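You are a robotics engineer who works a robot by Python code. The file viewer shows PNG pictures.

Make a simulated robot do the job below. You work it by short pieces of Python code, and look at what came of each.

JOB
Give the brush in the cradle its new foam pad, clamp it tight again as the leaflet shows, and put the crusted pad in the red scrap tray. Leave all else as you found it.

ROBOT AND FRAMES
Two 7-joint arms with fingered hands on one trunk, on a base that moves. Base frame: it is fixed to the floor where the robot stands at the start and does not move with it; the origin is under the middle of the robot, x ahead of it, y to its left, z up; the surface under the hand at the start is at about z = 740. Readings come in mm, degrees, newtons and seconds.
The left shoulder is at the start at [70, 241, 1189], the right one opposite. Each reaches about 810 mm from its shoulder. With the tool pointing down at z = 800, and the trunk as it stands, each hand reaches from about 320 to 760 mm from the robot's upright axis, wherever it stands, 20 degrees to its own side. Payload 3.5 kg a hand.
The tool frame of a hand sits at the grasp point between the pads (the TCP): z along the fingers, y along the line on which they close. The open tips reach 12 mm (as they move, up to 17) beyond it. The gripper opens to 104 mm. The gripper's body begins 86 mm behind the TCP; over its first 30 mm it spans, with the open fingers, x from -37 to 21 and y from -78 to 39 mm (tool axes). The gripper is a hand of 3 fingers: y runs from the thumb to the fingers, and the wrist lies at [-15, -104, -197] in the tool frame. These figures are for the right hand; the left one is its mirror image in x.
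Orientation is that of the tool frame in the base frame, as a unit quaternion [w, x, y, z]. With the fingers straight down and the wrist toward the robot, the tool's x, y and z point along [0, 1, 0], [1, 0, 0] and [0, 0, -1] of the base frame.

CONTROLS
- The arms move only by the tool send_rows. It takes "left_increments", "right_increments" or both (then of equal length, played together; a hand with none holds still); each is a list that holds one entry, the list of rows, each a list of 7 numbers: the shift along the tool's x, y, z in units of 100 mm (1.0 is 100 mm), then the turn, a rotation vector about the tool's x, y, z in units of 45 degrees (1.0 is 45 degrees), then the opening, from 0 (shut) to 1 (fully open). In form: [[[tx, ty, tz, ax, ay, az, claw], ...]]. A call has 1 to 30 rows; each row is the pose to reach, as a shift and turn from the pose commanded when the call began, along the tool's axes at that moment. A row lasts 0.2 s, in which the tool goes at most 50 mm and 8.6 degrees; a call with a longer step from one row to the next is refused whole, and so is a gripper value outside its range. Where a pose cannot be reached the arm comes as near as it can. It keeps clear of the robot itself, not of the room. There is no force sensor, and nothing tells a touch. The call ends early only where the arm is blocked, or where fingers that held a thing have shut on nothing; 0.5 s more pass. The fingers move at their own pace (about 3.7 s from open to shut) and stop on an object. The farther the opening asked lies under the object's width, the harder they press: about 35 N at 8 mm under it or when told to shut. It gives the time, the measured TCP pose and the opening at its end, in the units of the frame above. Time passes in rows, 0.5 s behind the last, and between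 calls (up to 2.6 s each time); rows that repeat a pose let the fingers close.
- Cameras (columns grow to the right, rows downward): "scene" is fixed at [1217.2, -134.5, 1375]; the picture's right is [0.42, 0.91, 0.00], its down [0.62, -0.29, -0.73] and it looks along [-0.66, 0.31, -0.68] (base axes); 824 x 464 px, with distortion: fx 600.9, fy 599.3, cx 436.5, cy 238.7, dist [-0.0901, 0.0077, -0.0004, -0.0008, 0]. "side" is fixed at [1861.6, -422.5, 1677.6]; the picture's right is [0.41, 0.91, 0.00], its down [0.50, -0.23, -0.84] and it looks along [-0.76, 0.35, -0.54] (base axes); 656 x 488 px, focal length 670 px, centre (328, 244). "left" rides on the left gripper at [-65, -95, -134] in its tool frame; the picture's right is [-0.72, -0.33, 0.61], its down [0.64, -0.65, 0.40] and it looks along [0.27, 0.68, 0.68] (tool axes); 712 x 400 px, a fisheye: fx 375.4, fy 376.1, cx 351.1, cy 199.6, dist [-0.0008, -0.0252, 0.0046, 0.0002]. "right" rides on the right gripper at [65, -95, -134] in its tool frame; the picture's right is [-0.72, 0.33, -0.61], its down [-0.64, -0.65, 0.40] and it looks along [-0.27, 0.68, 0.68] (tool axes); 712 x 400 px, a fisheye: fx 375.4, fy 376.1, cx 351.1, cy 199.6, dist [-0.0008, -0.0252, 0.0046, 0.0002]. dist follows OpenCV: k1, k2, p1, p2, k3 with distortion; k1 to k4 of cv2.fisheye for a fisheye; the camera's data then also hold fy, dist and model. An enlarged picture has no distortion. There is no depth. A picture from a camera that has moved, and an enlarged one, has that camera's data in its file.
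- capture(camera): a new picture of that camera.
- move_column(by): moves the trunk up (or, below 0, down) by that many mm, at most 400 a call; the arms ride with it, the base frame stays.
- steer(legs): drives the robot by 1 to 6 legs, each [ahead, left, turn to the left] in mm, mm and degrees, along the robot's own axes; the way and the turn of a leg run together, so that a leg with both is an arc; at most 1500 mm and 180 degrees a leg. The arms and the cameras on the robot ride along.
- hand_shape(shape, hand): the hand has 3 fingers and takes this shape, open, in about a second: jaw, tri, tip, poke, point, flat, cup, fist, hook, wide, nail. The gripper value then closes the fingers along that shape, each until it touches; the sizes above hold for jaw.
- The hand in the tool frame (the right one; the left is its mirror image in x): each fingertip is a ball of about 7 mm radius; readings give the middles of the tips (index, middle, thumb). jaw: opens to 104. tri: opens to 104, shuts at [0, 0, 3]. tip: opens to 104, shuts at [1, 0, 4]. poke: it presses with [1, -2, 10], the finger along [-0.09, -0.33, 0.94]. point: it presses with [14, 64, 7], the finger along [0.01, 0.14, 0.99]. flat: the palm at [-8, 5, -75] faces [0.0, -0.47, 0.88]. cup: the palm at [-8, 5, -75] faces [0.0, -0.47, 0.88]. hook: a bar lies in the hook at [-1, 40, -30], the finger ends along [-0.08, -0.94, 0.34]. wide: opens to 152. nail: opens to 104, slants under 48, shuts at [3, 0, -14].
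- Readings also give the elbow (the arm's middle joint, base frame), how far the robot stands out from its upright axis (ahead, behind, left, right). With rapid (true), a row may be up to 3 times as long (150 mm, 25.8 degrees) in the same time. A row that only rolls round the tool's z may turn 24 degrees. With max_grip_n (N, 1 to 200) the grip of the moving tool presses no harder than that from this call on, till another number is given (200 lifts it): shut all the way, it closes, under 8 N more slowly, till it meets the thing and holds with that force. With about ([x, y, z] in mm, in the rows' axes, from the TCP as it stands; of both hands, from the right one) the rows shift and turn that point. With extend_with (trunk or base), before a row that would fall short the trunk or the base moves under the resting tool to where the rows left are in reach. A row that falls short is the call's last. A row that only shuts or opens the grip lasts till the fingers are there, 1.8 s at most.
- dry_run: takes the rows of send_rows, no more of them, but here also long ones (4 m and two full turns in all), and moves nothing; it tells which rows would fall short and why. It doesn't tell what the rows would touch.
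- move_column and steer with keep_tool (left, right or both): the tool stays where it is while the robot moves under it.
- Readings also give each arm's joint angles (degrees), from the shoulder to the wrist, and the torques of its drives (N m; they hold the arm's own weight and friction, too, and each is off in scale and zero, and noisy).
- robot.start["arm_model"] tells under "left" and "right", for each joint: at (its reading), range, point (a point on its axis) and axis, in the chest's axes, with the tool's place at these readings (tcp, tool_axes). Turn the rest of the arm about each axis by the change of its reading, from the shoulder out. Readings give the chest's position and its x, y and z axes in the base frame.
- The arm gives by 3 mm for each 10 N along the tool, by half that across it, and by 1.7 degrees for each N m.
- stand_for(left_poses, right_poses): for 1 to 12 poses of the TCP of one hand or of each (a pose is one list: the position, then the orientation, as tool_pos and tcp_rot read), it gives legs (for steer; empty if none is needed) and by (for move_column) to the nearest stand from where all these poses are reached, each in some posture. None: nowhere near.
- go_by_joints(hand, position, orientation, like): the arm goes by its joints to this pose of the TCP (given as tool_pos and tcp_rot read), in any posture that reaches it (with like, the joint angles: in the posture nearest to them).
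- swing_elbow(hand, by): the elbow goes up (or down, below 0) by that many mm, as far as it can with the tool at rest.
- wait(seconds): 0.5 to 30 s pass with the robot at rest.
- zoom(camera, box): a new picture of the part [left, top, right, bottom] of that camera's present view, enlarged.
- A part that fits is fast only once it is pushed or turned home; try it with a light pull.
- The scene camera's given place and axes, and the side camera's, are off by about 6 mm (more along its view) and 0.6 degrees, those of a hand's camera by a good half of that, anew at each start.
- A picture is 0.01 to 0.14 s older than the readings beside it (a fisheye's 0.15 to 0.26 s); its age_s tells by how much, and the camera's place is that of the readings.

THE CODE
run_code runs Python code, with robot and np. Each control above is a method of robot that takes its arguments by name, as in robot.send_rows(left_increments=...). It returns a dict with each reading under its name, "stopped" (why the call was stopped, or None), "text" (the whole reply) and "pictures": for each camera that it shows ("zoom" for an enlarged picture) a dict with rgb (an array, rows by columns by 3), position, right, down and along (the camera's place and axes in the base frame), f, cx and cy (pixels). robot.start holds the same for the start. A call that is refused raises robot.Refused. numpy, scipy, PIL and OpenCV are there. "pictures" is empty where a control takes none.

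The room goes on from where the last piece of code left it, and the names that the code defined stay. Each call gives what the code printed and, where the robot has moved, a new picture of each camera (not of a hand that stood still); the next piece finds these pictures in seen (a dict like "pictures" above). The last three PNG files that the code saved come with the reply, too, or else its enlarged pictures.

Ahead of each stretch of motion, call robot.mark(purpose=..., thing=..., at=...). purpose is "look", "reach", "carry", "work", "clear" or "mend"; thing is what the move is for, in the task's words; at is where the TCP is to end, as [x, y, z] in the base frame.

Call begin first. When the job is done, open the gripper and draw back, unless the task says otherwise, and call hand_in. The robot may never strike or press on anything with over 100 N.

Request:
begin()

```text
The code runs in /workdir/runs/start0.
t: 0.0
left_tool_pos: [388.3, 232.1, 888.3]
left_tcp_rot: [0.0, 0.707, 0.707, 0.0]
left_finger_gap: 103.7
left_shape: jaw
left_fingertips: [[-6.0, 58.7, 2.6], [11.4, 58.9, 4.0], [-0.2, -59.5, 1.5]]
left_joint angles: [7.6, 24.6, -9.6, 143.4, 13.2, -100.9, 25.6]
left_joint torques: [4.77, 3.13, 1.85, 3.6, -0.17, 0.49, 0.14]
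left_elbow: [98.4, 358.6, 912.8]
right_tool_pos: [465.3, -86.6, 943.8]
right_tcp_rot: [0.0, 0.707, 0.707, -0.001]
right_finger_gap: 103.6
right_shape: jaw
right_fingertips: [[5.5, 57.6, 3.4], [-11.5, 58.6, 5.0], [0.1, -59.0, 2.1]]
right_joint angles: [38.7, 7.1, -35.6, 123.6, 2.3, -114.4, 37.1]
right_joint torques: [9.43, -1.55, 2.57, 2.62, -0.22, 0.54, -0.01]
right_elbow: [242.8, -259.8, 940.3]
trunk travel left (down, up): [-286.0, 468.0]
robot x, y, heading: [-3.1, 1.3, 0.1]
stands out: [540.0, 240.0, 426.0, 331.0]
chest position: [49.7, -0.2, 1192.6]
chest axes: [[0.9903, 0.0, -0.1387], [0.0, 1.0, 0.0], [0.1387, 0.0, 0.9903]]
at 0 s; pictures: scene, right, left, side
```

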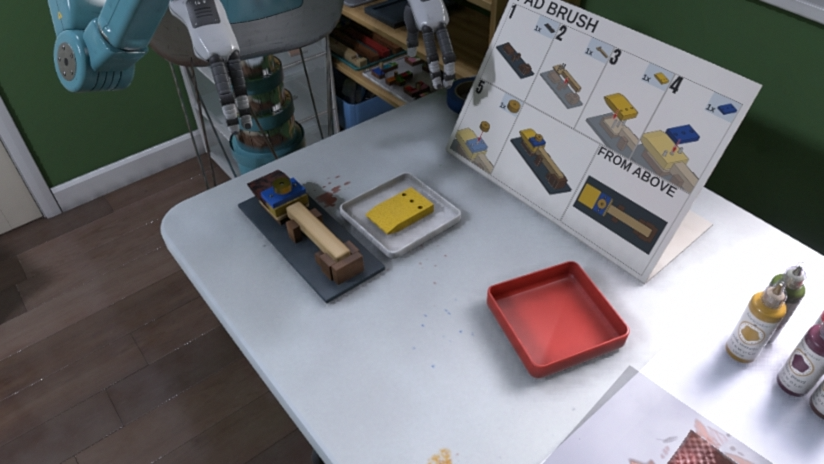

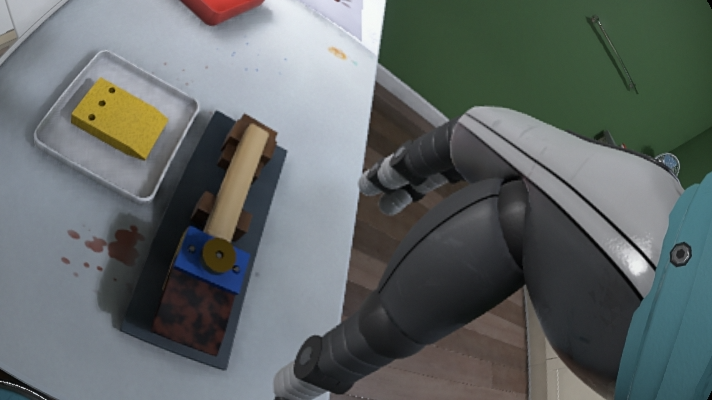

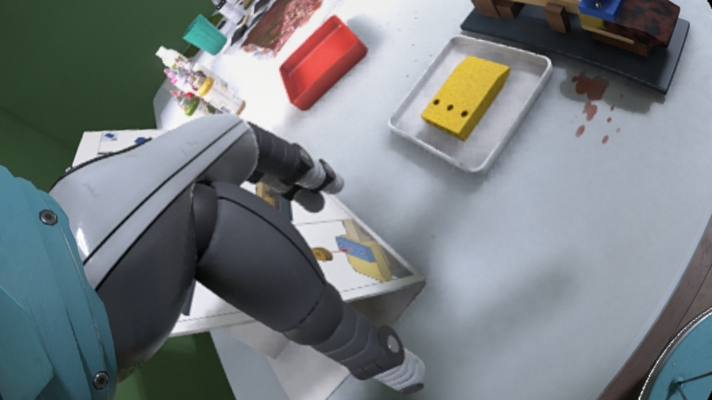

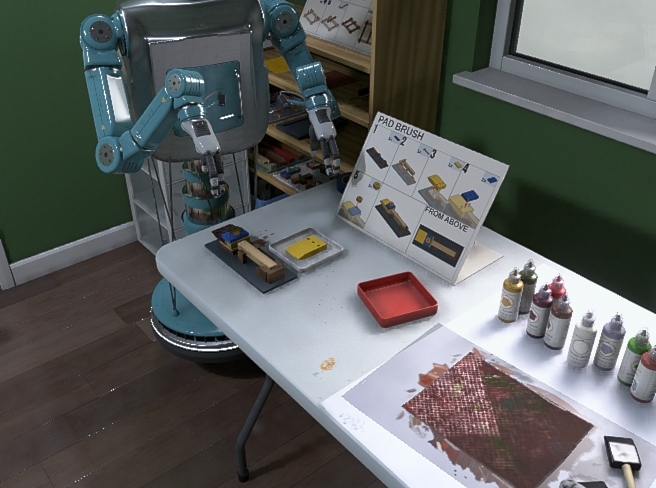

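```python
from PIL import Image
def save(p,name,scale=1):
    im=Image.fromarray(p['rgb'] if isinstance(p,dict) else p)
    if scale!=1: im=im.resize((int(im.width*scale),int(im.height*scale)),Image.LANCZOS)
    im.save(name)
r=robot.zoom(camera='scene',box=[440,0,780,290]); z=r['pictures']['zoom']; print(z['rgb'].shape,{k:v for k,v in z.items() if k!='rgb'}); save(z,'a.png')
r=robot.zoom(camera='scene',box=[480,0,640,120]); save(r['pictures']['zoom'],'b.png')
r=robot.zoom(camera='scene',box=[575,55,755,200]); save(r['pictures']['zoom'],'c.png')
print(robot.start.keys()); print(robot.start['arm_model'])
```

```text
(460, 824, 3) {'position': array([1217.2, -134.5, 1375. ]), 'right': array([0.4178, 0.9085, 0.    ]), 'down': array([ 0.6204, -0.2853, -0.7305]), 'along': array([-0.6637,  0.3052, -0.6829]), 'f': 908.6, 'cx': 136.6, 'cy': 379.3, 'age_s': 0.029}
dict_keys(['stopped', 'text', 't', 'left_tool_pos', 'left_tcp_rot', 'left_finger_gap', 'left_shape', 'left_fingertips', 'left_joint angles', 'left_joint torques', 'left_elbow', 'right_tool_pos', 'right_tcp_rot', 'right_finger_gap', 'right_shape', 'right_fingertips', 'right_joint angles', 'right_joint torques', 'right_elbow', 'trunk travel left (down, up)', 'robot x, y, heading', 'stands out', 'chest position', 'chest axes', 'pictures', 'arm_model'])
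{'left': {'at': [7.56, 24.63, -9.61, 143.36, 13.25, -100.89, 25.65], 'range': [[-66.0, 170.0], [-23.0, 147.0], [-147.0, 147.0], [2.0, 144.0], [-164.0, 164.0], [-115.0, 115.0], [-172.0, 172.0]], 'point': [[20.0, 173.5, 0.0], [20.0, 240.5, 0.0], [30.8, 278.2, -81.5], [84.4, 361.9, -270.0], [153.1, 327.6, -216.4], [246.4, 247.2, -72.7], [285.3, 247.2, -111.6]], 'axis': [[0.0, -1.0, 0.0], [0.9913, 0.0, 0.1316], [-0.1196, -0.4168, 0.9011], [-0.1114, -0.8962, -0.4293], [-0.4928, 0.425, -0.7593], [-0.3062, -0.9015, -0.3058], [-0.7067, 0.0, 0.7075]], 'slides': [False, False, False, False, False, False, False], 'tcp': [377.2, 232.1, -253.6], 'tool_axes': [[0.0, 1.0, -0.0001], [0.9903, 0.0, 0.1387], [0.1387, -0.0001, -0.9903]]}, 'right': {'at': [38.7, 7.12, -35.59, 123.64, 2.33, -114.4, 37.07], 'range': [[-66.0, 170.0], [-23.0, 147.0], [-147.0, 147.0], [2.0, 144.0], [-164.0, 164.0], [-115.0, 115.0], [-172.0, 172.0]], 'point': [[20.0, -173.5, 0.0], [20.0, -240.5, 0.0], [76.1, -251.7, -70.1], [226.7, -261.3, -220.6], [272.1, -206.1, -160.1], [314.2, -102.1, -7.6], [353.0, -102.1, -46.6]], 'axis': [[0.0, -1.0, 0.0], [-0.7804, 0.0, -0.6253], [0.6205, -0.124, -0.7744], [0.3912, -0.8069, 0.4426], [0.2221, 0.5495, 0.8055], [0.4272, -0.7974, 0.4262], [0.7064, 0.0001, -0.7078]], 'slides': [False, False, False, False, False, False, False], 'tcp': [444.8, -87.0, -188.6], 'tool_axes': [[-0.0006, 1.0, -0.0004], [0.9904, 0.0007, 0.1382], [0.1382, -0.0003, -0.9904]]}}
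at 0 s; pictures: a.png, b.png, c.png
```

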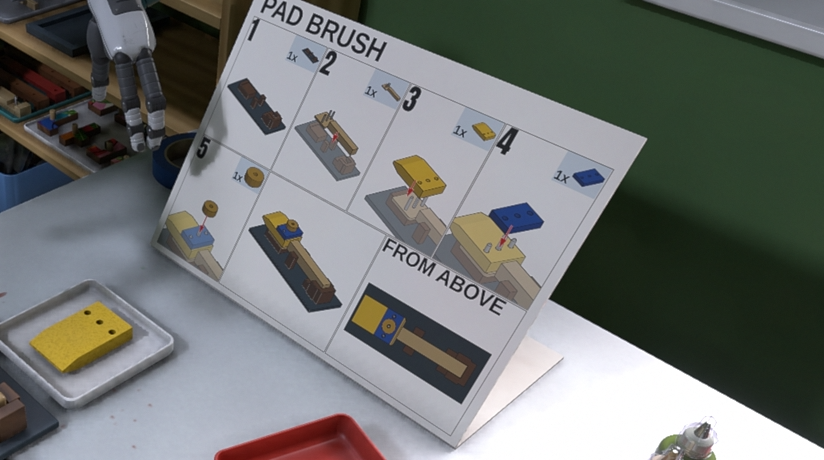

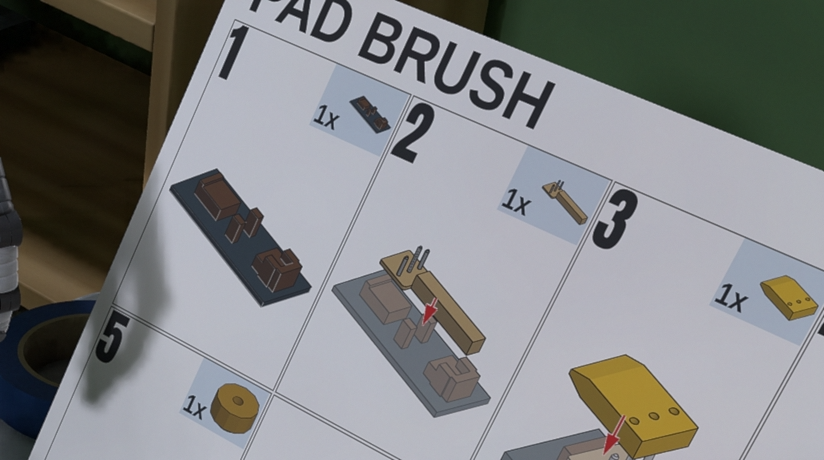

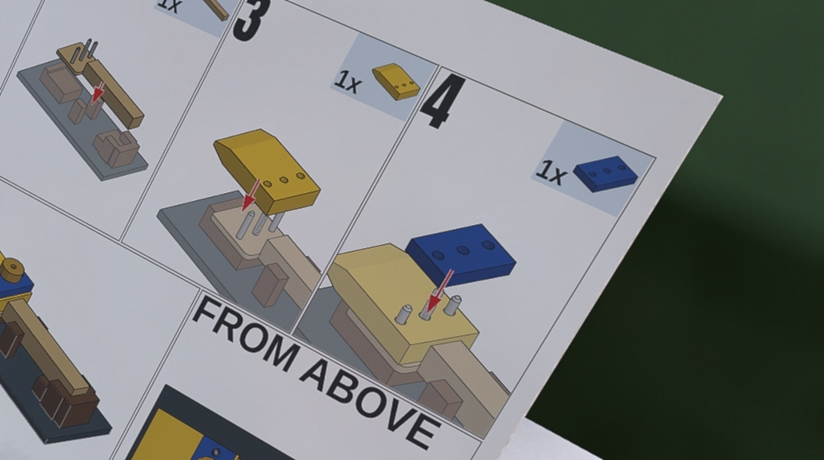

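```python
r=robot.zoom(camera='scene',box=[440,75,550,170]); save(r['pictures']['zoom'],'a.png')
r=robot.zoom(camera='scene',box=[495,115,595,200]); save(r['pictures']['zoom'],'b.png')
r=robot.zoom(camera='scene',box=[560,170,680,260]); save(r['pictures']['zoom'],'c.png')
```

```text
at 0 s; pictures: a.png, b.png, c.png
```

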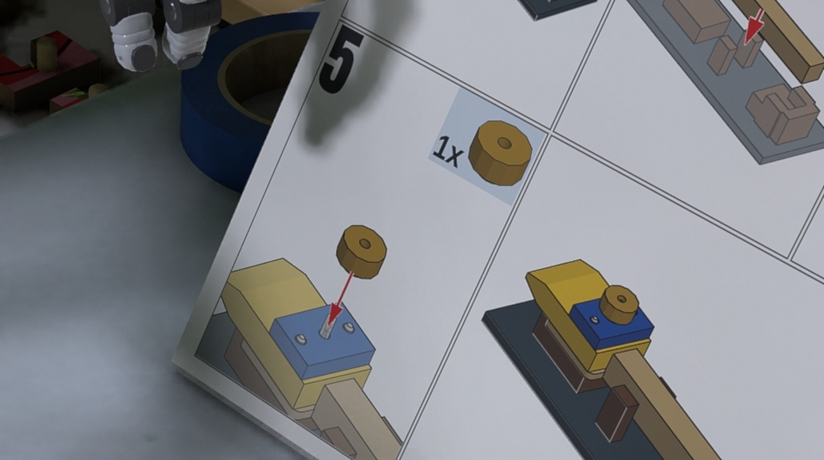

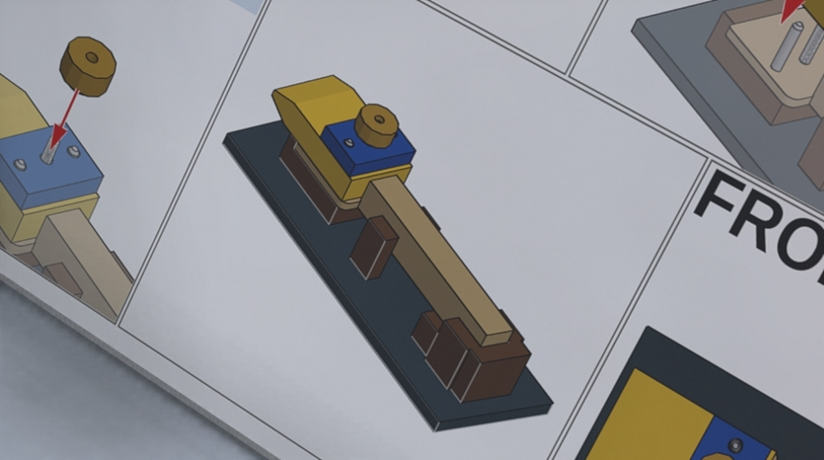

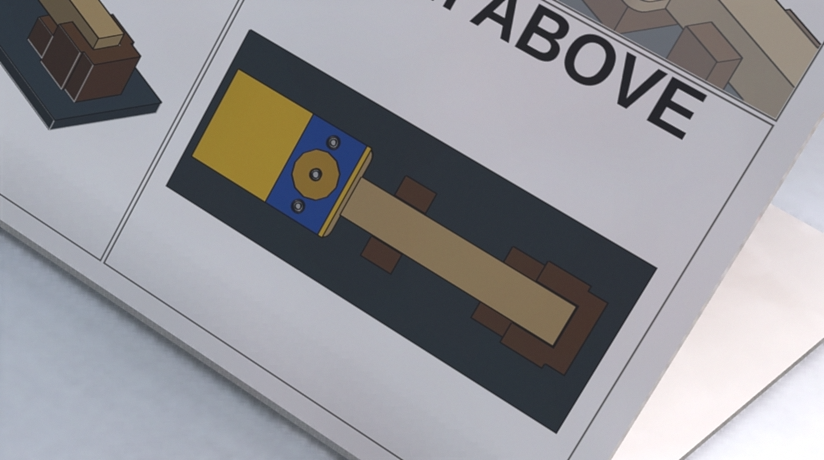

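```python
Z={}
def zoom(cam,box,name=None,f=None):
    z=robot.zoom(camera=cam,box=box)['pictures']['zoom']
    if name: Z[name]=z; save(z,name+'.png')
    return z
zoom('scene',[230,160,400,310],'s_brush');zoom('scene',[232,160,332,235],'s_head');zoom('scene',[335,168,470,260],'s_pad')
```

```text
at 0 s; pictures: s_brush.png, s_head.png, s_pad.png
```

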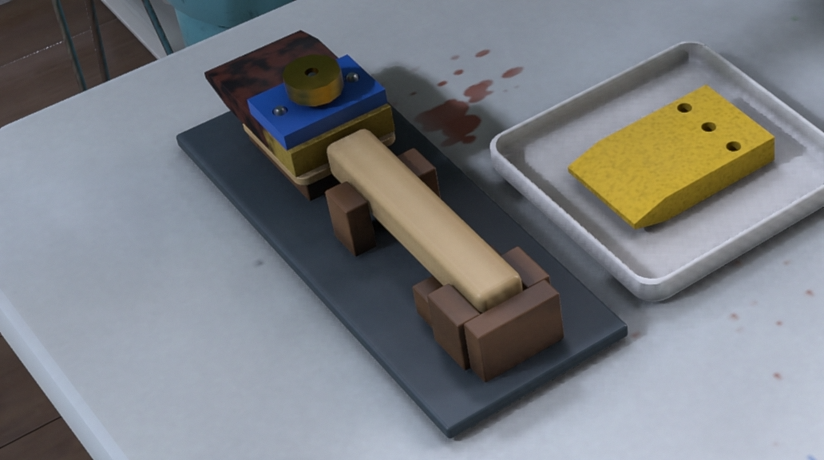

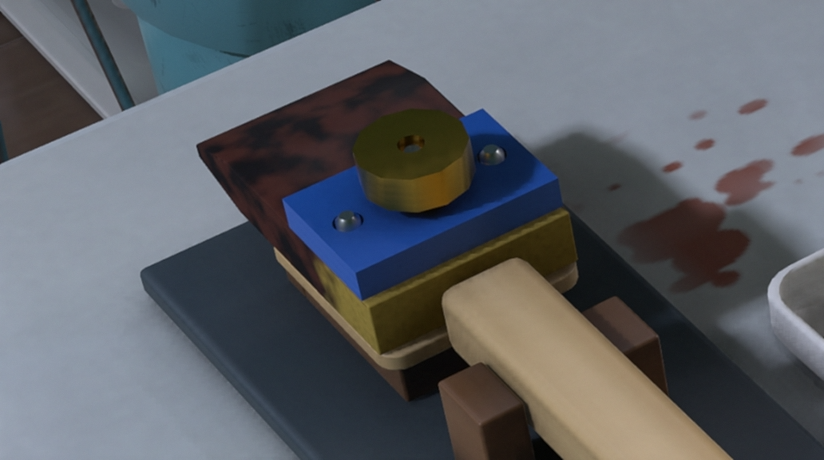

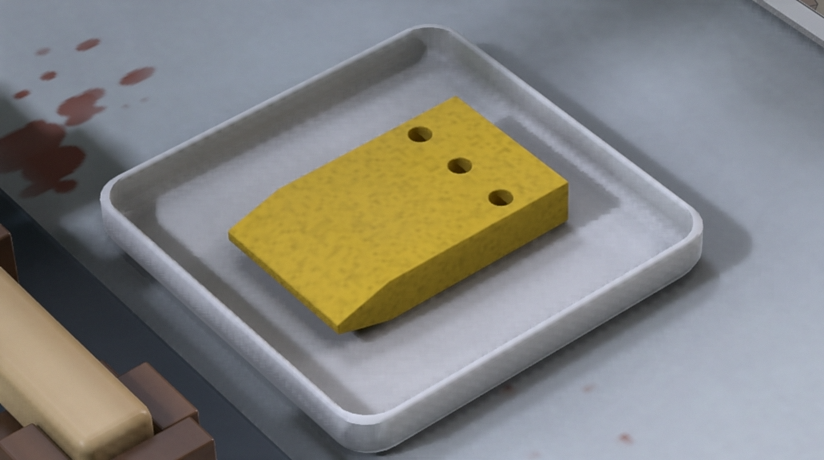

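```python
zoom('right',[130,215,290,365],'r_head');zoom('left',[555,0,700,80],'l_head');zoom('side',[200,215,280,265],'d_head')
```

```text
at 0 s; pictures: r_head.png, l_head.png, d_head.png
```

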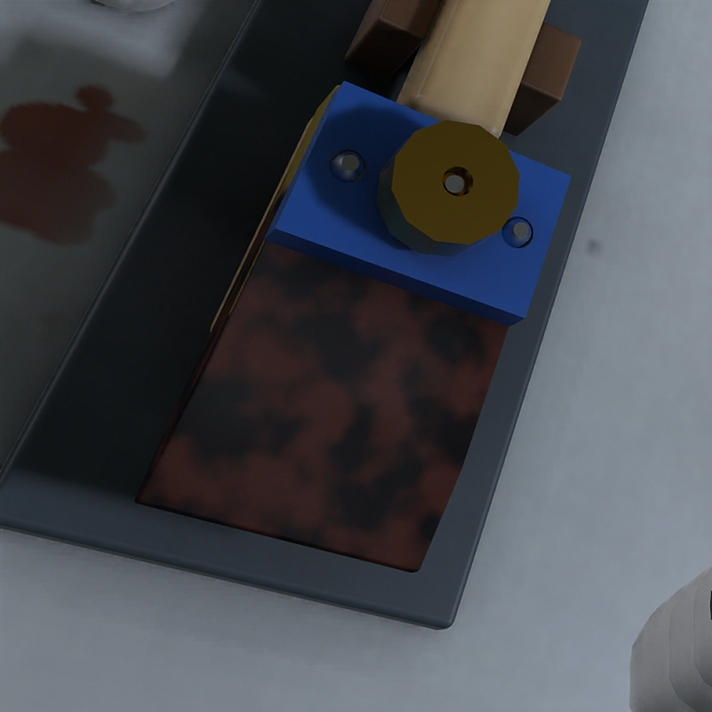

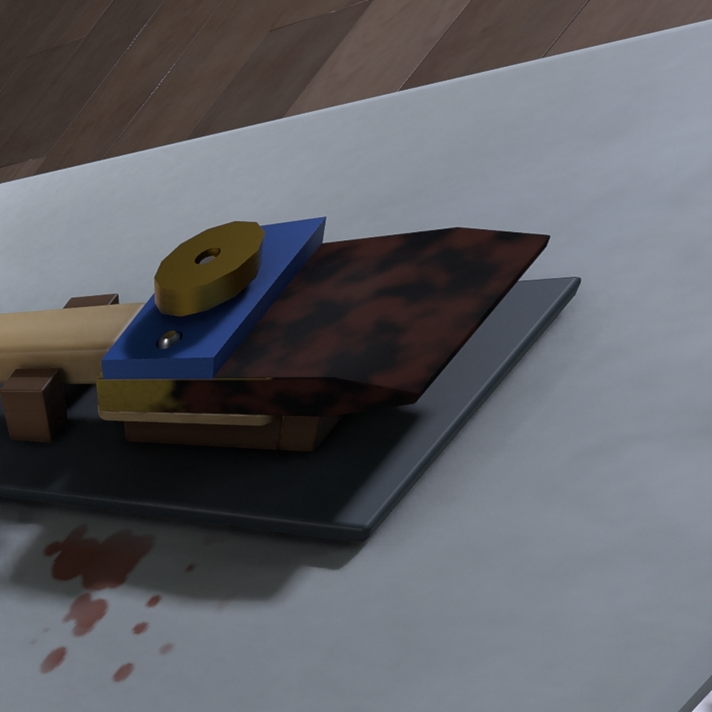

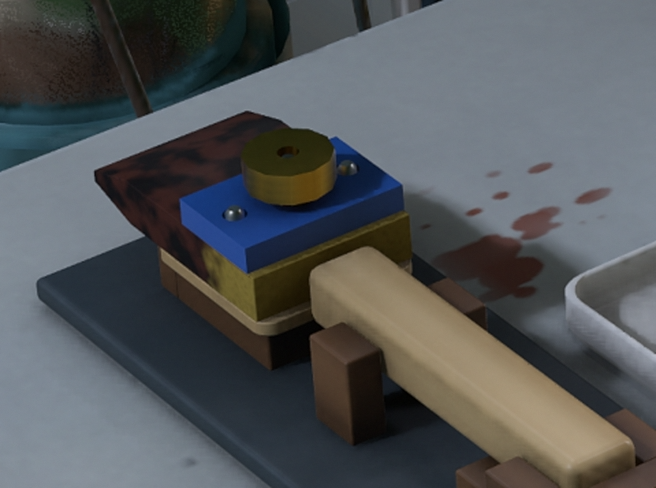

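```python
from scipy.spatial.transform import Rotation as Rot
from scipy.optimize import least_squares
np.set_printoptions(precision=2,suppress=True,linewidth=150)
for k,z in Z.items(): print(k,z['rgb'].shape,{a:b for a,b in z.items() if a!='rgb'})
def ray(p,uv):
    d=np.array(p['along'])+np.array(p['right'])*(uv[0]-p['cx'])/p['f']+np.array(p['down'])*(uv[1]-p['cy'])/p.get('fy',p['f'])
    return np.array(p['position'],float),d/np.linalg.norm(d)
def tri(obs):
    A=np.zeros((3,3));b=np.zeros(3);R=[]
    for p,uv in obs:
        o,d=ray(Z[p] if isinstance(p,str) else p,uv);M=np.eye(3)-np.outer(d,d);A+=M;b+=M@o;R.append((o,M))
    x=np.linalg.solve(A,b)
    return x,np.array([np.linalg.norm(M@(x-o)) for o,M in R])
def onz(p,uv,z):
    o,d=ray(Z[p] if isinstance(p,str) else p,uv);return o+d*(z-o[2])/d[2]
pts={'nut':[('s_head',(411,143)),('r_head',(458,181)),('l_head',(208,256)),('d_head',(288,151))],
'pl_fl':[('s_head',(559,179)),('r_head',(344,81)),('l_head',(104,359)),('d_head',(403,185))],
'pl_fr':[('s_head',(357,273)),('r_head',(571,176)),('d_head',(245,249))],
'pl_nl':[('s_head',(483,109)),('r_head',(273,230)),('l_head',(214,358)),('d_head',(337,137))],
'pl_nr':[('s_head',(283,198)),('r_head',(525,318)),('l_head',(326,217)),('d_head',(180,198))],
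'tip_l':[('s_head',(389,61)),('r_head',(135,501)),('l_head',(417,401)),('d_head',(248,111))],
'tip_r':[('s_head',(197,145)),('r_head',(419,572)),('l_head',(549,236)),('d_head',(95,171))],
}
for k,o in pts.items(): print(k,*tri(o), tri([a for a in o if a[0][0] in 'rl']) if len(o)==4 else '')
```

```text
s_brush (460, 824, 3) {'position': array([1217.2, -134.5, 1375. ]), 'right': array([0.42, 0.91, 0.  ]), 'down': array([ 0.62, -0.29, -0.73]), 'along': array([-0.66,  0.31, -0.68]), 'f': 1816.2, 'cx': 782.7, 'cy': 241.1, 'age_s': 0.029}
s_head (460, 824, 3) {'position': array([1217.2, -134.5, 1375. ]), 'right': array([0.42, 0.91, 0.  ]), 'down': array([ 0.62, -0.29, -0.73]), 'along': array([-0.66,  0.31, -0.68]), 'f': 3632.2, 'cx': 1353.4, 'cy': 482.3, 'age_s': 0.029}
s_pad (460, 824, 3) {'position': array([1217.2, -134.5, 1375. ]), 'right': array([0.42, 0.91, 0.  ]), 'down': array([ 0.62, -0.29, -0.73]), 'along': array([-0.66,  0.31, -0.68]), 'f': 2985.8, 'cx': 581.5, 'cy': 353.5, 'age_s': 0.029}
r_head (712, 712, 3) {'position': array([ 370.1,  -20.8, 1076.6]), 'right': array([ 0.33, -0.72,  0.61]), 'down': array([-0.65, -0.64, -0.4 ]), 'along': array([ 0.68, -0.27, -0.68]), 'f': 1253.9, 'cx': 918.1, 'cy': -13.0, 'age_s': 0.17}
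l_head (712, 712, 3) {'position': array([ 295.3,  168.2, 1020.4]), 'right': array([-0.33, -0.72, -0.61]), 'down': array([-0.65,  0.64, -0.4 ]), 'along': array([ 0.68,  0.27, -0.68]), 'f': 655.6, 'cx': -414.3, 'cy': 798.7, 'age_s': 0.198}
d_head (488, 656, 3) {'position': array([1861.6, -422.5, 1677.6]), 'right': array([0.41, 0.91, 0.  ]), 'down': array([ 0.5 , -0.23, -0.84]), 'along': array([-0.76,  0.35, -0.54]), 'f': 5497.2, 'cx': 1049.6, 'cy': 276.8, 'age_s': 0.041}
nut [491.68 -46.6  821.44] [13.44  1.8  10.11  8.23] (array([501.98, -48.53, 807.65]), array([2.98, 2.98]))
pl_fl [501.12 -15.33 807.36] [12.65  2.31  8.62  8.64] (array([510.79, -16.12, 794.79]), array([2.49, 2.49]))
pl_fr [514.57 -71.23 808.85] [10.26  1.97  9.97] 
pl_nl [467.29 -24.63 807.72] [13.61  2.04  9.87  8.64] (array([475.75, -25.4 , 794.45]), array([3.37, 3.37]))
pl_nr [482.46 -78.12 807.66] [13.98  1.18 10.62  8.21] (array([492.07, -81.  , 793.5 ]), array([3.52, 3.52]))
tip_l [418.53 -38.28 793.05] [14.87  1.79 11.26  8.36] (array([425.31, -39.4 , 777.68]), array([3.77, 3.77]))
tip_r [434.   -91.74 793.28] [14.9   0.97 11.28  8.22] (array([440.95, -94.52, 779.15]), array([4.35, 4.35]))
at 0 s; pictures: none, as the robot has not moved
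```

```python
zoom('right',[25,45,205,210],'r_pad');zoom('left',[385,30,560,180],'l_pad');zoom('side',[265,220,350,280],'d_pad')
```

```text
at 0 s; pictures: r_pad.png, l_pad.png, d_pad.png
```

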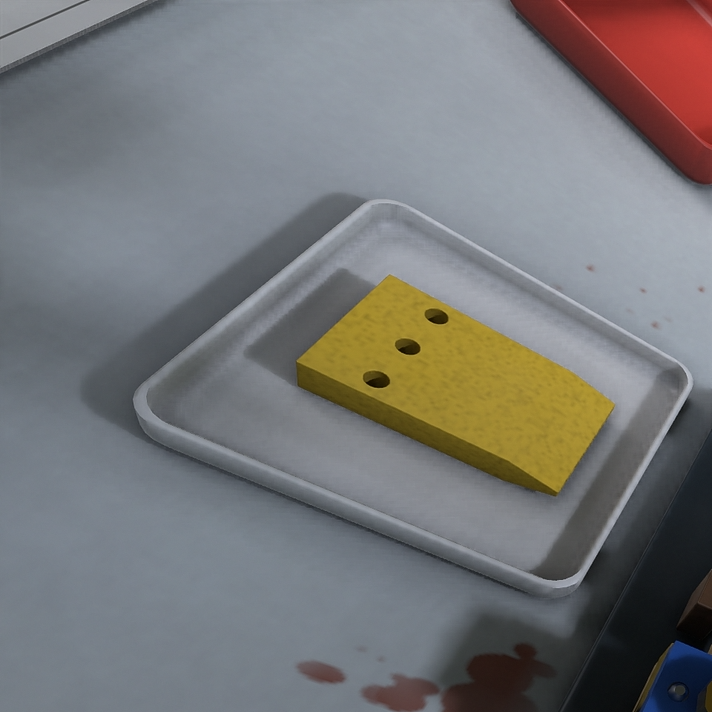

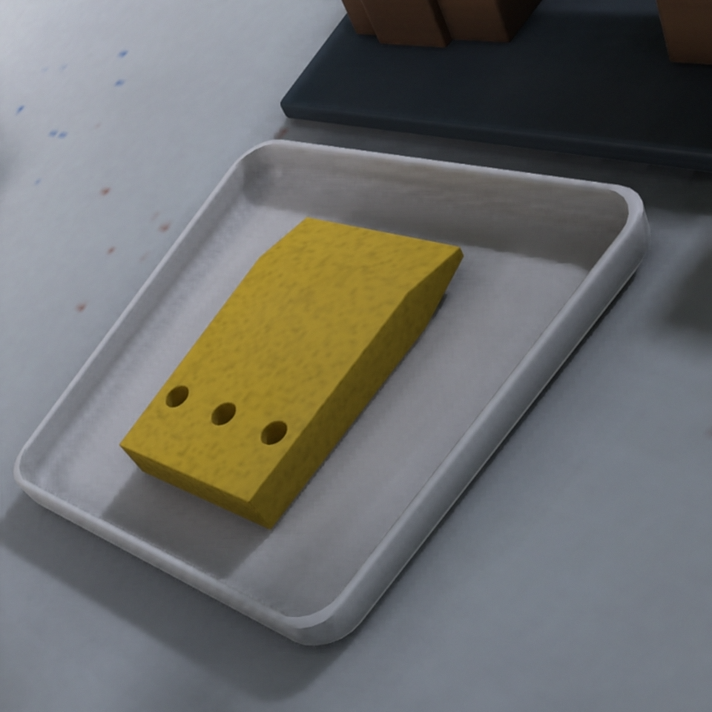

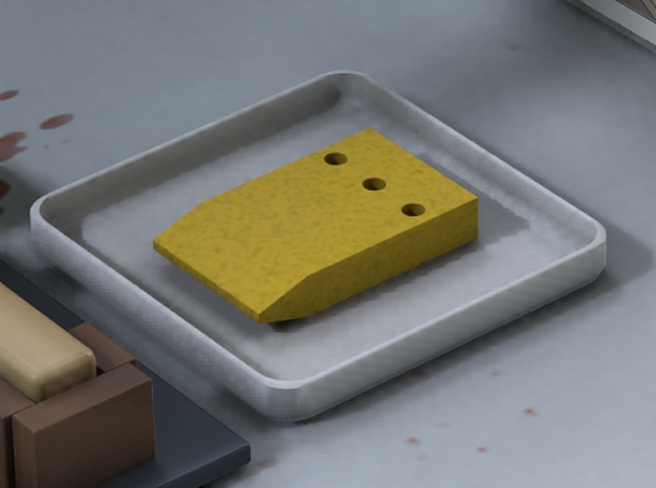

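```python
zoom('scene',[170,40,310,150],'s_rh');zoom('scene',[380,10,510,100],'s_lh');zoom('side',[165,130,265,205],'d_rh')
```

```text
at 0 s; pictures: s_rh.png, s_lh.png, d_rh.png
```

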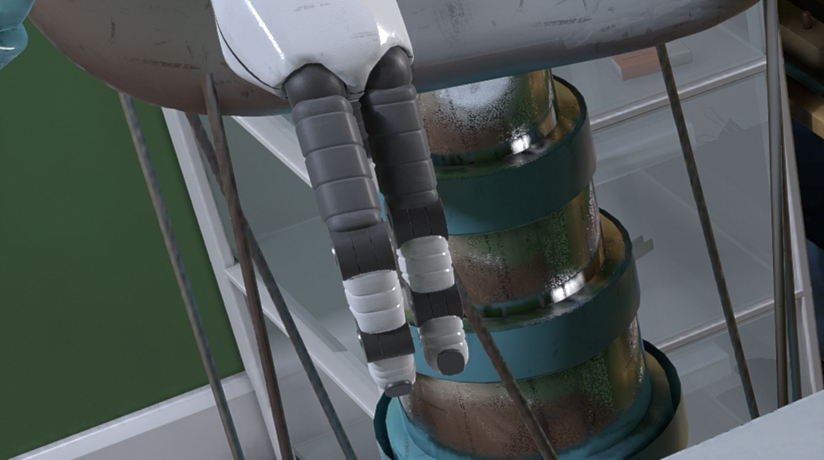

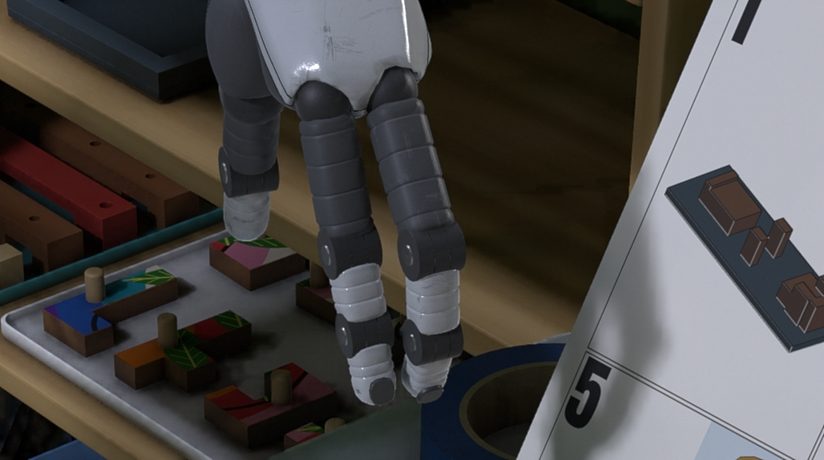

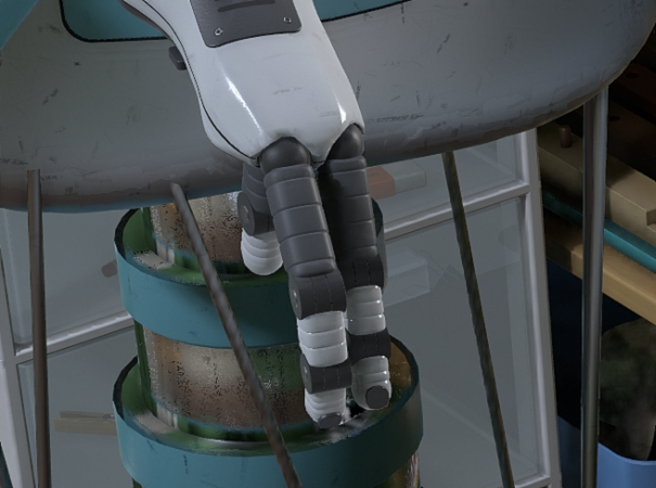

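```python
zoom('right',[330,130,470,250],'r_fing');zoom('right',[250,310,370,400],'r_thumb');zoom('right',[170,90,330,250],'r_end')
```

```text
at 0 s; pictures: r_fing.png, r_thumb.png, r_end.png
```

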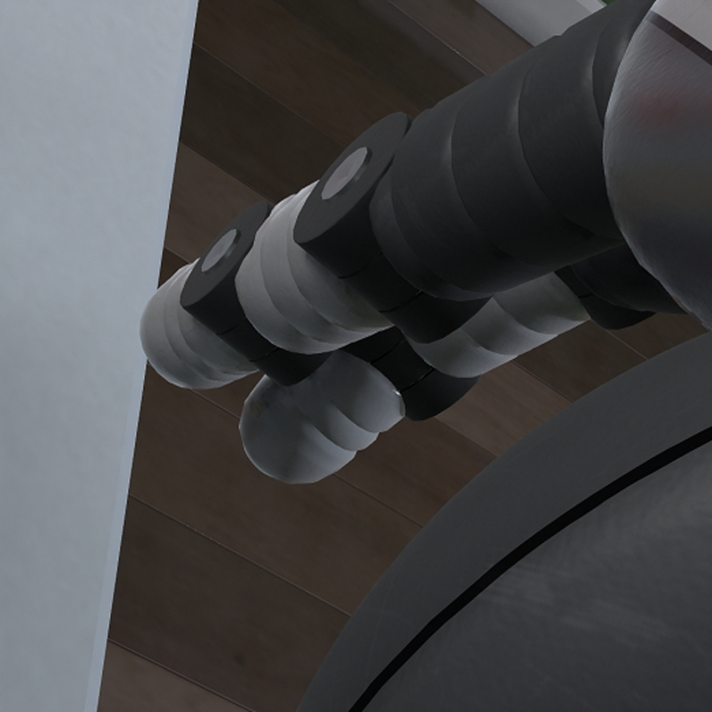

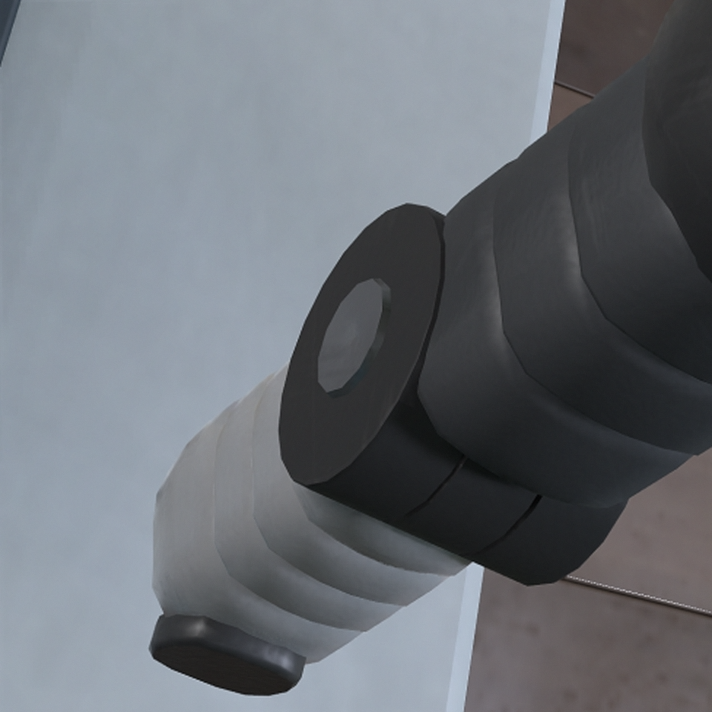

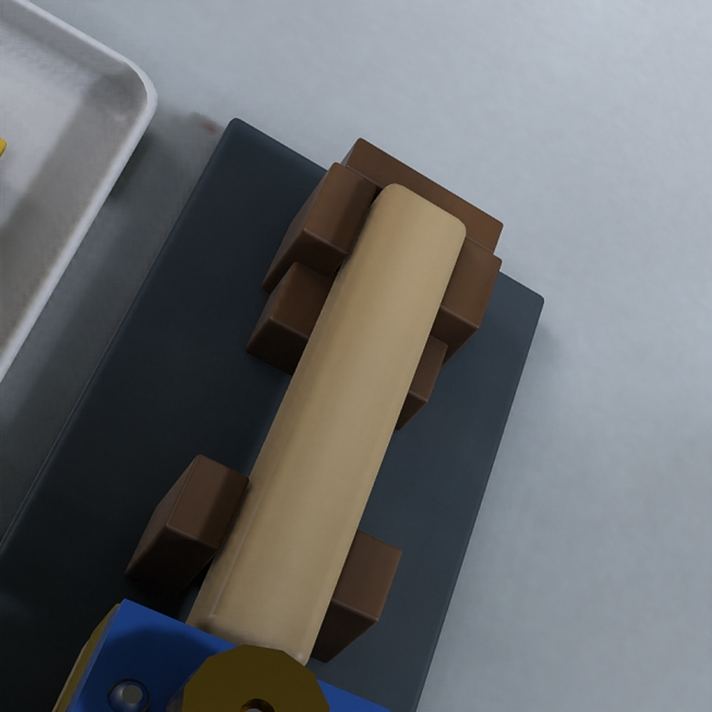

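```python
zoom('left',[270,140,450,400],'l_fing');zoom('side',[190,205,350,305],'d_brush');zoom('side',[290,120,380,190],'d_lh')
```

```text
at 0 s; pictures: l_fing.png, d_brush.png, d_lh.png
```

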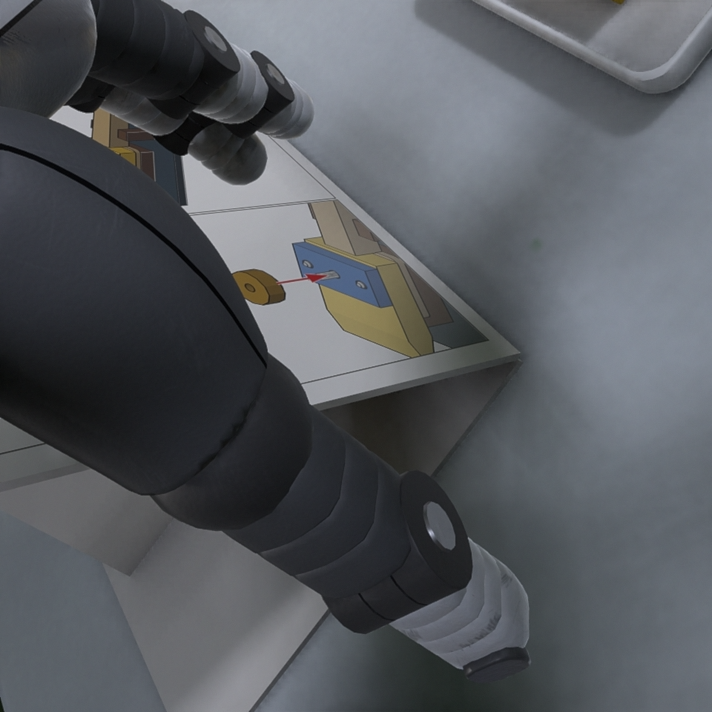

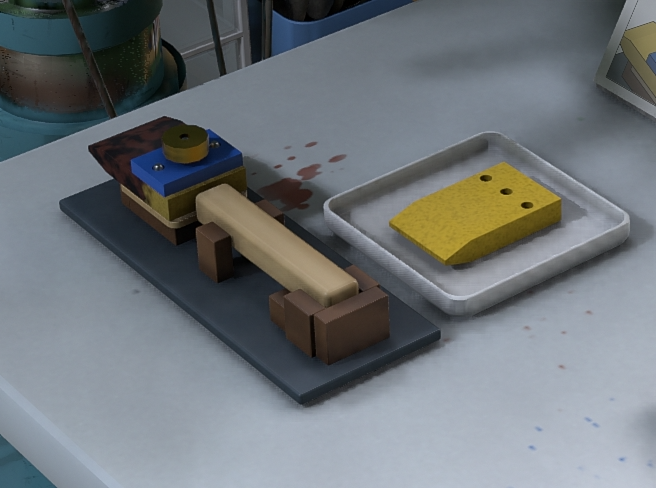

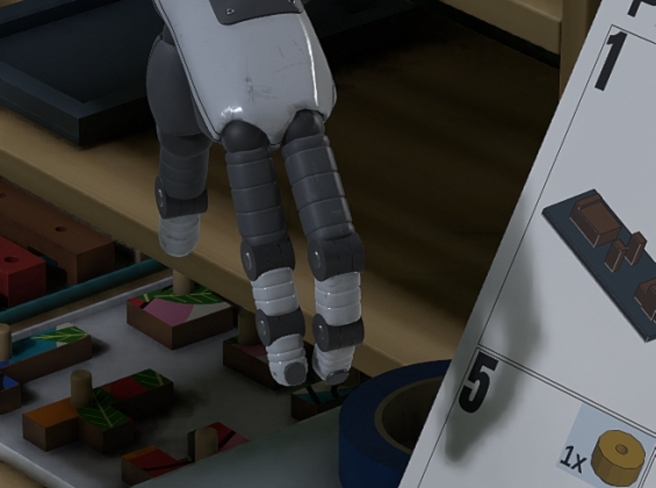

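```python
S=robot.start
def qR(q): return Rot.from_quat([q[1],q[2],q[3],q[0]]).as_matrix()
def Rq(R):
    q=Rot.from_matrix(R).as_quat(); return [q[3],q[0],q[1],q[2]]
def tipw(r,h): return np.array(r[h+'_tool_pos'])+np.array(r[h+'_fingertips'])@qR(r[h+'_tcp_rot']).T
pts.update({
'h1':[('s_pad',(419.5,134)),('r_pad',(376,379)),('l_pad',(274,432.5)),('d_pad',(335.5,159))],
'h2':[('s_pad',(459.5,165.5)),('r_pad',(407.5,346.5)),('l_pad',(223.5,413.5)),('d_pad',(374,184))],
'h3':[('s_pad',(500.5,197.5)),('r_pad',(436.5,316.5)),('l_pad',(177,396)),('d_pad',(413.5,210))],
'pc1':[('s_pad',(456,96)),('r_pad',(296,362)),('l_pad',(249,502)),('d_pad',(369,127))],
'pc2':[('s_pad',(568,183)),('r_pad',(390,274)),('l_pad',(120,446)),('d_pad',(478,197))],
'pt1':[('s_pad',(228,233)),('r_pad',(558,492)),('l_pad',(461,248)),('d_pad',(153,241))],
'pt2':[('s_pad',(336,328)),('r_pad',(615,405)),('l_pad',(306,218)),('d_pad',(258,316))],
'b_fl':[('s_brush',(627,326)),('r_end',(234,118)),('l_pad',(281,103)),('d_brush',(440,331))],
'b_fr':[('s_brush',(450,430)),('r_end',(544,297)),('d_brush',(302,396))],
'b_nr':[('s_head',(140,271)),('r_head',(454,626)),('l_head',(580,278)),('d_head',(37,280))],
'dot':[('s_brush',(259,263)),('r_head',(594,247)),('d_head',(189,462))],
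'dot2':[('s_head',(753,106)),('l_head',(123,672)),('d_head',(541,168))],
'dot3':[('s_pad',(137,76)),('l_head',(53,660)),('d_head',(594,196)),('r_pad',(320,671))],
'dot4':[('s_pad',(626,438)),('l_pad',(105,191)),('d_pad',(412,441)),('r_pad',(701,289))] [:0],
})
del pts['dot4']
tr=tipw(S,'right');tl=tipw(S,'left')
known=[('s_rh',(446,352),tr[0]),('s_rh',(394,374),tr[1]),('s_lh',(373,382),tl[0]),('s_lh',(424,380),tl[1]),('s_lh',(246,220),tl[2]),
('d_rh',(372,390),tr[0]),('d_rh',(326,408),tr[1]),('d_rh',(263,257),tr[2]),('d_lh',(288,366),tl[0]),('d_lh',(332,364),tl[1]),('d_lh',(178,238),tl[2]),
('r_fing',(194,334),tr[0]),('r_fing',(293,430),tr[1]),('r_thumb',(255,568),tr[2]),('l_fing',(288,112),tl[0]),('l_fing',(241,159),tl[1]),('l_fing',(488,628),tl[2])]
CAL={c:np.zeros(6) for c in 'sdrl'}
def camof(name,cal=None):
    p=Z[name];c=(CAL if cal is None else cal)[name[0]]
    R=np.array([p['right'],p['down'],p['along']],float).T
    return np.array(p['position'])+R@c[:3], R@Rot.from_rotvec(np.radians(c[3:])).as_matrix(),p
def proj(name,X,cal=None):
    o,R,p=camof(name,cal);v=(np.asarray(X,float)-o)@R
    return np.stack([p['cx']+p['f']*v[...,0]/v[...,2],p['cy']+p['f']*v[...,1]/v[...,2]],-1)
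def rayc(name,uv,cal=None):
    o,R,p=camof(name,cal);d=R@np.array([(uv[0]-p['cx'])/p['f'],(uv[1]-p['cy'])/p['f'],1]);return o,d/np.linalg.norm(d)
def rres(name,uv,X,cal=None):
    o,d=rayc(name,uv,cal);v=X-o;return v-d*(v@d)
def tri(obs):
    A=np.zeros((3,3));b=np.zeros(3)
    for n,uv in obs:
        o,d=rayc(n,uv);M=np.eye(3)-np.outer(d,d);A+=M;b+=M@o
    x=np.linalg.solve(A,b)
    return x,np.array([np.linalg.norm(rres(n,uv,x)) for n,uv in obs])
def onz(n,uv,z):
    o,d=rayc(n,uv);return o+d*(z-o[2])/d[2]
for n,uv,X in known: print(n,uv,proj(n,X),rres(n,uv,X))
levels=[['pl_fl','pl_fr','pl_nl','pl_nr'],['h1','h2','h3','pc1','pc2'],['b_fl','b_fr','b_nr'],['dot','dot2','dot3']]
def BA():
    global P
    names=list(pts);x0=np.concatenate([CAL[c] for c in 'sdrl']+[tri(pts[k])[0] for k in names])
    def un(x): return {c:x[6*i:6*i+6] for i,c in enumerate('sdrl')},{k:x[24+3*i:27+3*i] for i,k in enumerate(names)}
    def f(x):
        cal,P=un(x);r=[]
        for c in 'sdrl': r.append(cal[c]/(np.array([5,5,9,.5,.5,.5])*(1 if c in 'sd' else .55)))
        for k in names:
            for n,uv in pts[k]: r.append(rres(n,uv,P[k],cal)/.35)
        for n,uv,X in known: r.append(rres(n,uv,X,cal)/1.0)
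        for L in levels:
            zz=np.array([P[k][2] for k in L]);r.append((zz-zz.mean())/.3)
        return np.concatenate(r)
    s=least_squares(f,x0,loss='soft_l1');cal,P=un(s.x);CAL.update(cal)
    print(CAL)
    for k in names: print(k,P[k],np.array([np.linalg.norm(rres(n,uv,P[k])) for n,uv in pts[k]]))
    print(np.array([np.linalg.norm(rres(n,uv,X)) for n,uv,X in known]))
BA()
```

```text
s_rh (446, 352) [463.46 418.88] [ 10.92  -0.66 -18.6 ]
s_rh (394, 374) [411.99 437.04] [ 10.39  -0.28 -17.48]
s_lh (373, 382) [386.99 456.11] [ 11.9   -0.49 -20.23]
s_lh (424, 380) [435.98 448.75] [ 11.06  -0.69 -18.85]
s_lh (246, 220) [258.94 291.83] [ 11.01  -0.41 -21.55]
d_rh (372, 390) [372.9  396.56] [ 1.08 -0.22 -2.06]
d_rh (326, 408) [327.52 411.3 ] [ 0.64  0.23 -1.07]
d_rh (263, 257) [266.9  260.01] [ 0.83  1.12 -1.13]
d_lh (288, 366) [290.18 371.54] [ 1.16  0.3  -1.83]
d_lh (332, 364) [332.82 366.32] [ 0.46  0.06 -0.77]
d_lh (178, 238) [177.9  240.79] [ 0.39 -0.28 -0.99]
r_fing (194, 334) [186.19 354.98] [-1.79 -0.95 -1.63]
r_fing (293, 430) [280.4  447.42] [-1.76 -0.3  -1.85]
r_thumb (255, 568) [254.9  530.95] [ 1.93  1.09 -0.05]
l_fing (288, 112) [293.59 117.09] [-1.1  -0.13 -1.32]
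l_fing (241, 159) [244.63 167.31] [-1.51  0.67 -1.35]
l_fing (488, 628) [508.59 664.66] [-5.05  0.06 -1.45]
{'s': array([-4.67,  4.27,  4.09, -1.01,  0.6 , -0.24]), 'd': array([ 1.71, -2.91,  0.6 , -0.13, -0.03, -0.17]), 'r': array([-0.5 ,  1.94,  2.36,  0.13, -0.15,  0.07]), 'l': array([ 1.58,  0.66, -9.32, -0.15,  0.03,  0.23])}
nut [495.49 -49.47 812.96] [0.11 0.07 0.12 0.07]
pl_fl [505.42 -17.87 798.62] [0.2  0.08 0.56 0.14]
pl_fr [520.28 -71.61 798.65] [0.11 0.08 0.2 ]
pl_nl [470.71 -27.24 798.5 ] [0.13 0.3  0.14 0.17]
pl_nr [485.66 -81.12 798.85] [0.14 0.07 0.22 0.09]
tip_l [420.37 -40.88 782.68] [0.45 0.45 0.77 0.29]
tip_r [435.96 -94.7  783.64] [0.08 0.35 0.18 0.17]
h1 [536.76 127.39 760.72] [0.13 0.05 0.04 0.07]
h2 [555.97 132.85 760.73] [0.08 0.05 0.04 0.03]
h3 [575.22 138.35 760.69] [0.15 0.12 0.09 0.13]
pc1 [523.43 145.23 760.57] [0.38 0.29 0.1  0.21]
pc2 [576.99 160.53 760.54] [0.18 0.29 0.53 0.23]
pt1 [548.79  58.2  754.27] [0.11 0.25 0.21 0.11]
pt2 [602.11  73.19 754.22] [0.38 0.24 0.53 0.22]
b_fl [659.92  46.43 749.92] [0.1  0.43 0.31 0.42]
b_fr [686.61 -47.7  750.18] [0.09 0.35 0.2 ]
b_nr [ 437.48 -116.76  750.23] [0.11 0.36 0.14 0.18]
dot [538.28 -99.09 741.26] [0.2  0.19 0.27]
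dot2 [426.11  52.08 741.57] [0.2  0.1  0.08]
dot3 [448.87  61.83 741.51] [0.21 0.05 0.06 0.21]
[0.92 0.33 0.69 0.98 0.95 0.96 0.43 1.13 0.92 0.34 0.57 0.89 0.66 2.43 0.35 0.7  0.78]
at 0 s; pictures: none, as the robot has not moved
```

```python
zoom('right',[190,225,250,285],'r_nut');zoom('left',[575,0,630,30],'l_nut');zoom('scene',[470,245,650,390],'s_red')
# nut rim
for uv in [(391,170),(396,198),(414,224),(437,240),(467,245),(495,236),(515,214),(520,185),(510,153),(480,125),(446,121),(416,130)]:
    X=onz('r_head',uv,813);print(X,np.linalg.norm(X[:2]-P['nut'][:2]))
print('plate bottom',tri([('s_head',(361,299)),('d_head',(247,272))]), tri([('r_head',(264,240)),('l_head',(213,376))]))
def zat(n,uv,xy):
    o,d=rayc(n,uv);t=((np.array(xy)-o[:2])@d[:2])/(d[:2]@d[:2]);return o+t*d
print(zat('d_head',(247,272),P['pl_fr'][:2]),zat('s_head',(361,299),P['pl_fr'][:2]))
print('pad bottom',zat('d_pad',(478,238),P['pc2'][:2]),zat('l_pad',(272,528),P['pc1'][:2]))
print('hole d',np.linalg.norm(onz('s_pad',(447,166),760.7)-onz('s_pad',(472,165),760.7)))
print('plate hole d',np.linalg.norm(onz('s_head',(332,222),798.6)-onz('s_head',(363,221),798.6)))
print('leaflet',onz('l_fing',(522,357),741))
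```

```text
[488.71 -37.05 813.  ] 14.153407366246393
[484.48 -41.43 813.  ] 13.636879514728406
[482.23 -47.6  813.  ] 13.394877427288167
[482.31 -53.35 813.  ] 13.743657632600495
[485.19 -59.02 813.  ] 14.047686024948627
[490.4  -62.75 813.  ] 14.218323180797883
[497.12 -63.53 813.  ] 14.14911992782239
[503.27 -60.72 813.  ] 13.671689477111444
[507.97 -54.75 813.  ] 13.548057444749851
[509.02 -45.78 813.  ] 14.016059287827979
[504.92 -39.49 813.  ] 13.726045567573147
[499.12 -35.79 813.  ] 14.153269915363497
plate bottom (array([520.65, -71.99, 790.85]), array([0.07, 0.07])) (array([470.6 , -27.21, 791.15]), array([0.26, 0.26]))
[520.23 -71.83 790.51] [520.25 -72.   790.58]
pad bottom [577.02 160.62 744.81] [523.39 144.77 745.53]
hole d 7.828647281952282
plate hole d 7.433387689241516
leaflet [436.03 249.21 741.  ]
at 0 s; pictures: r_nut.png, l_nut.png, s_red.png
```

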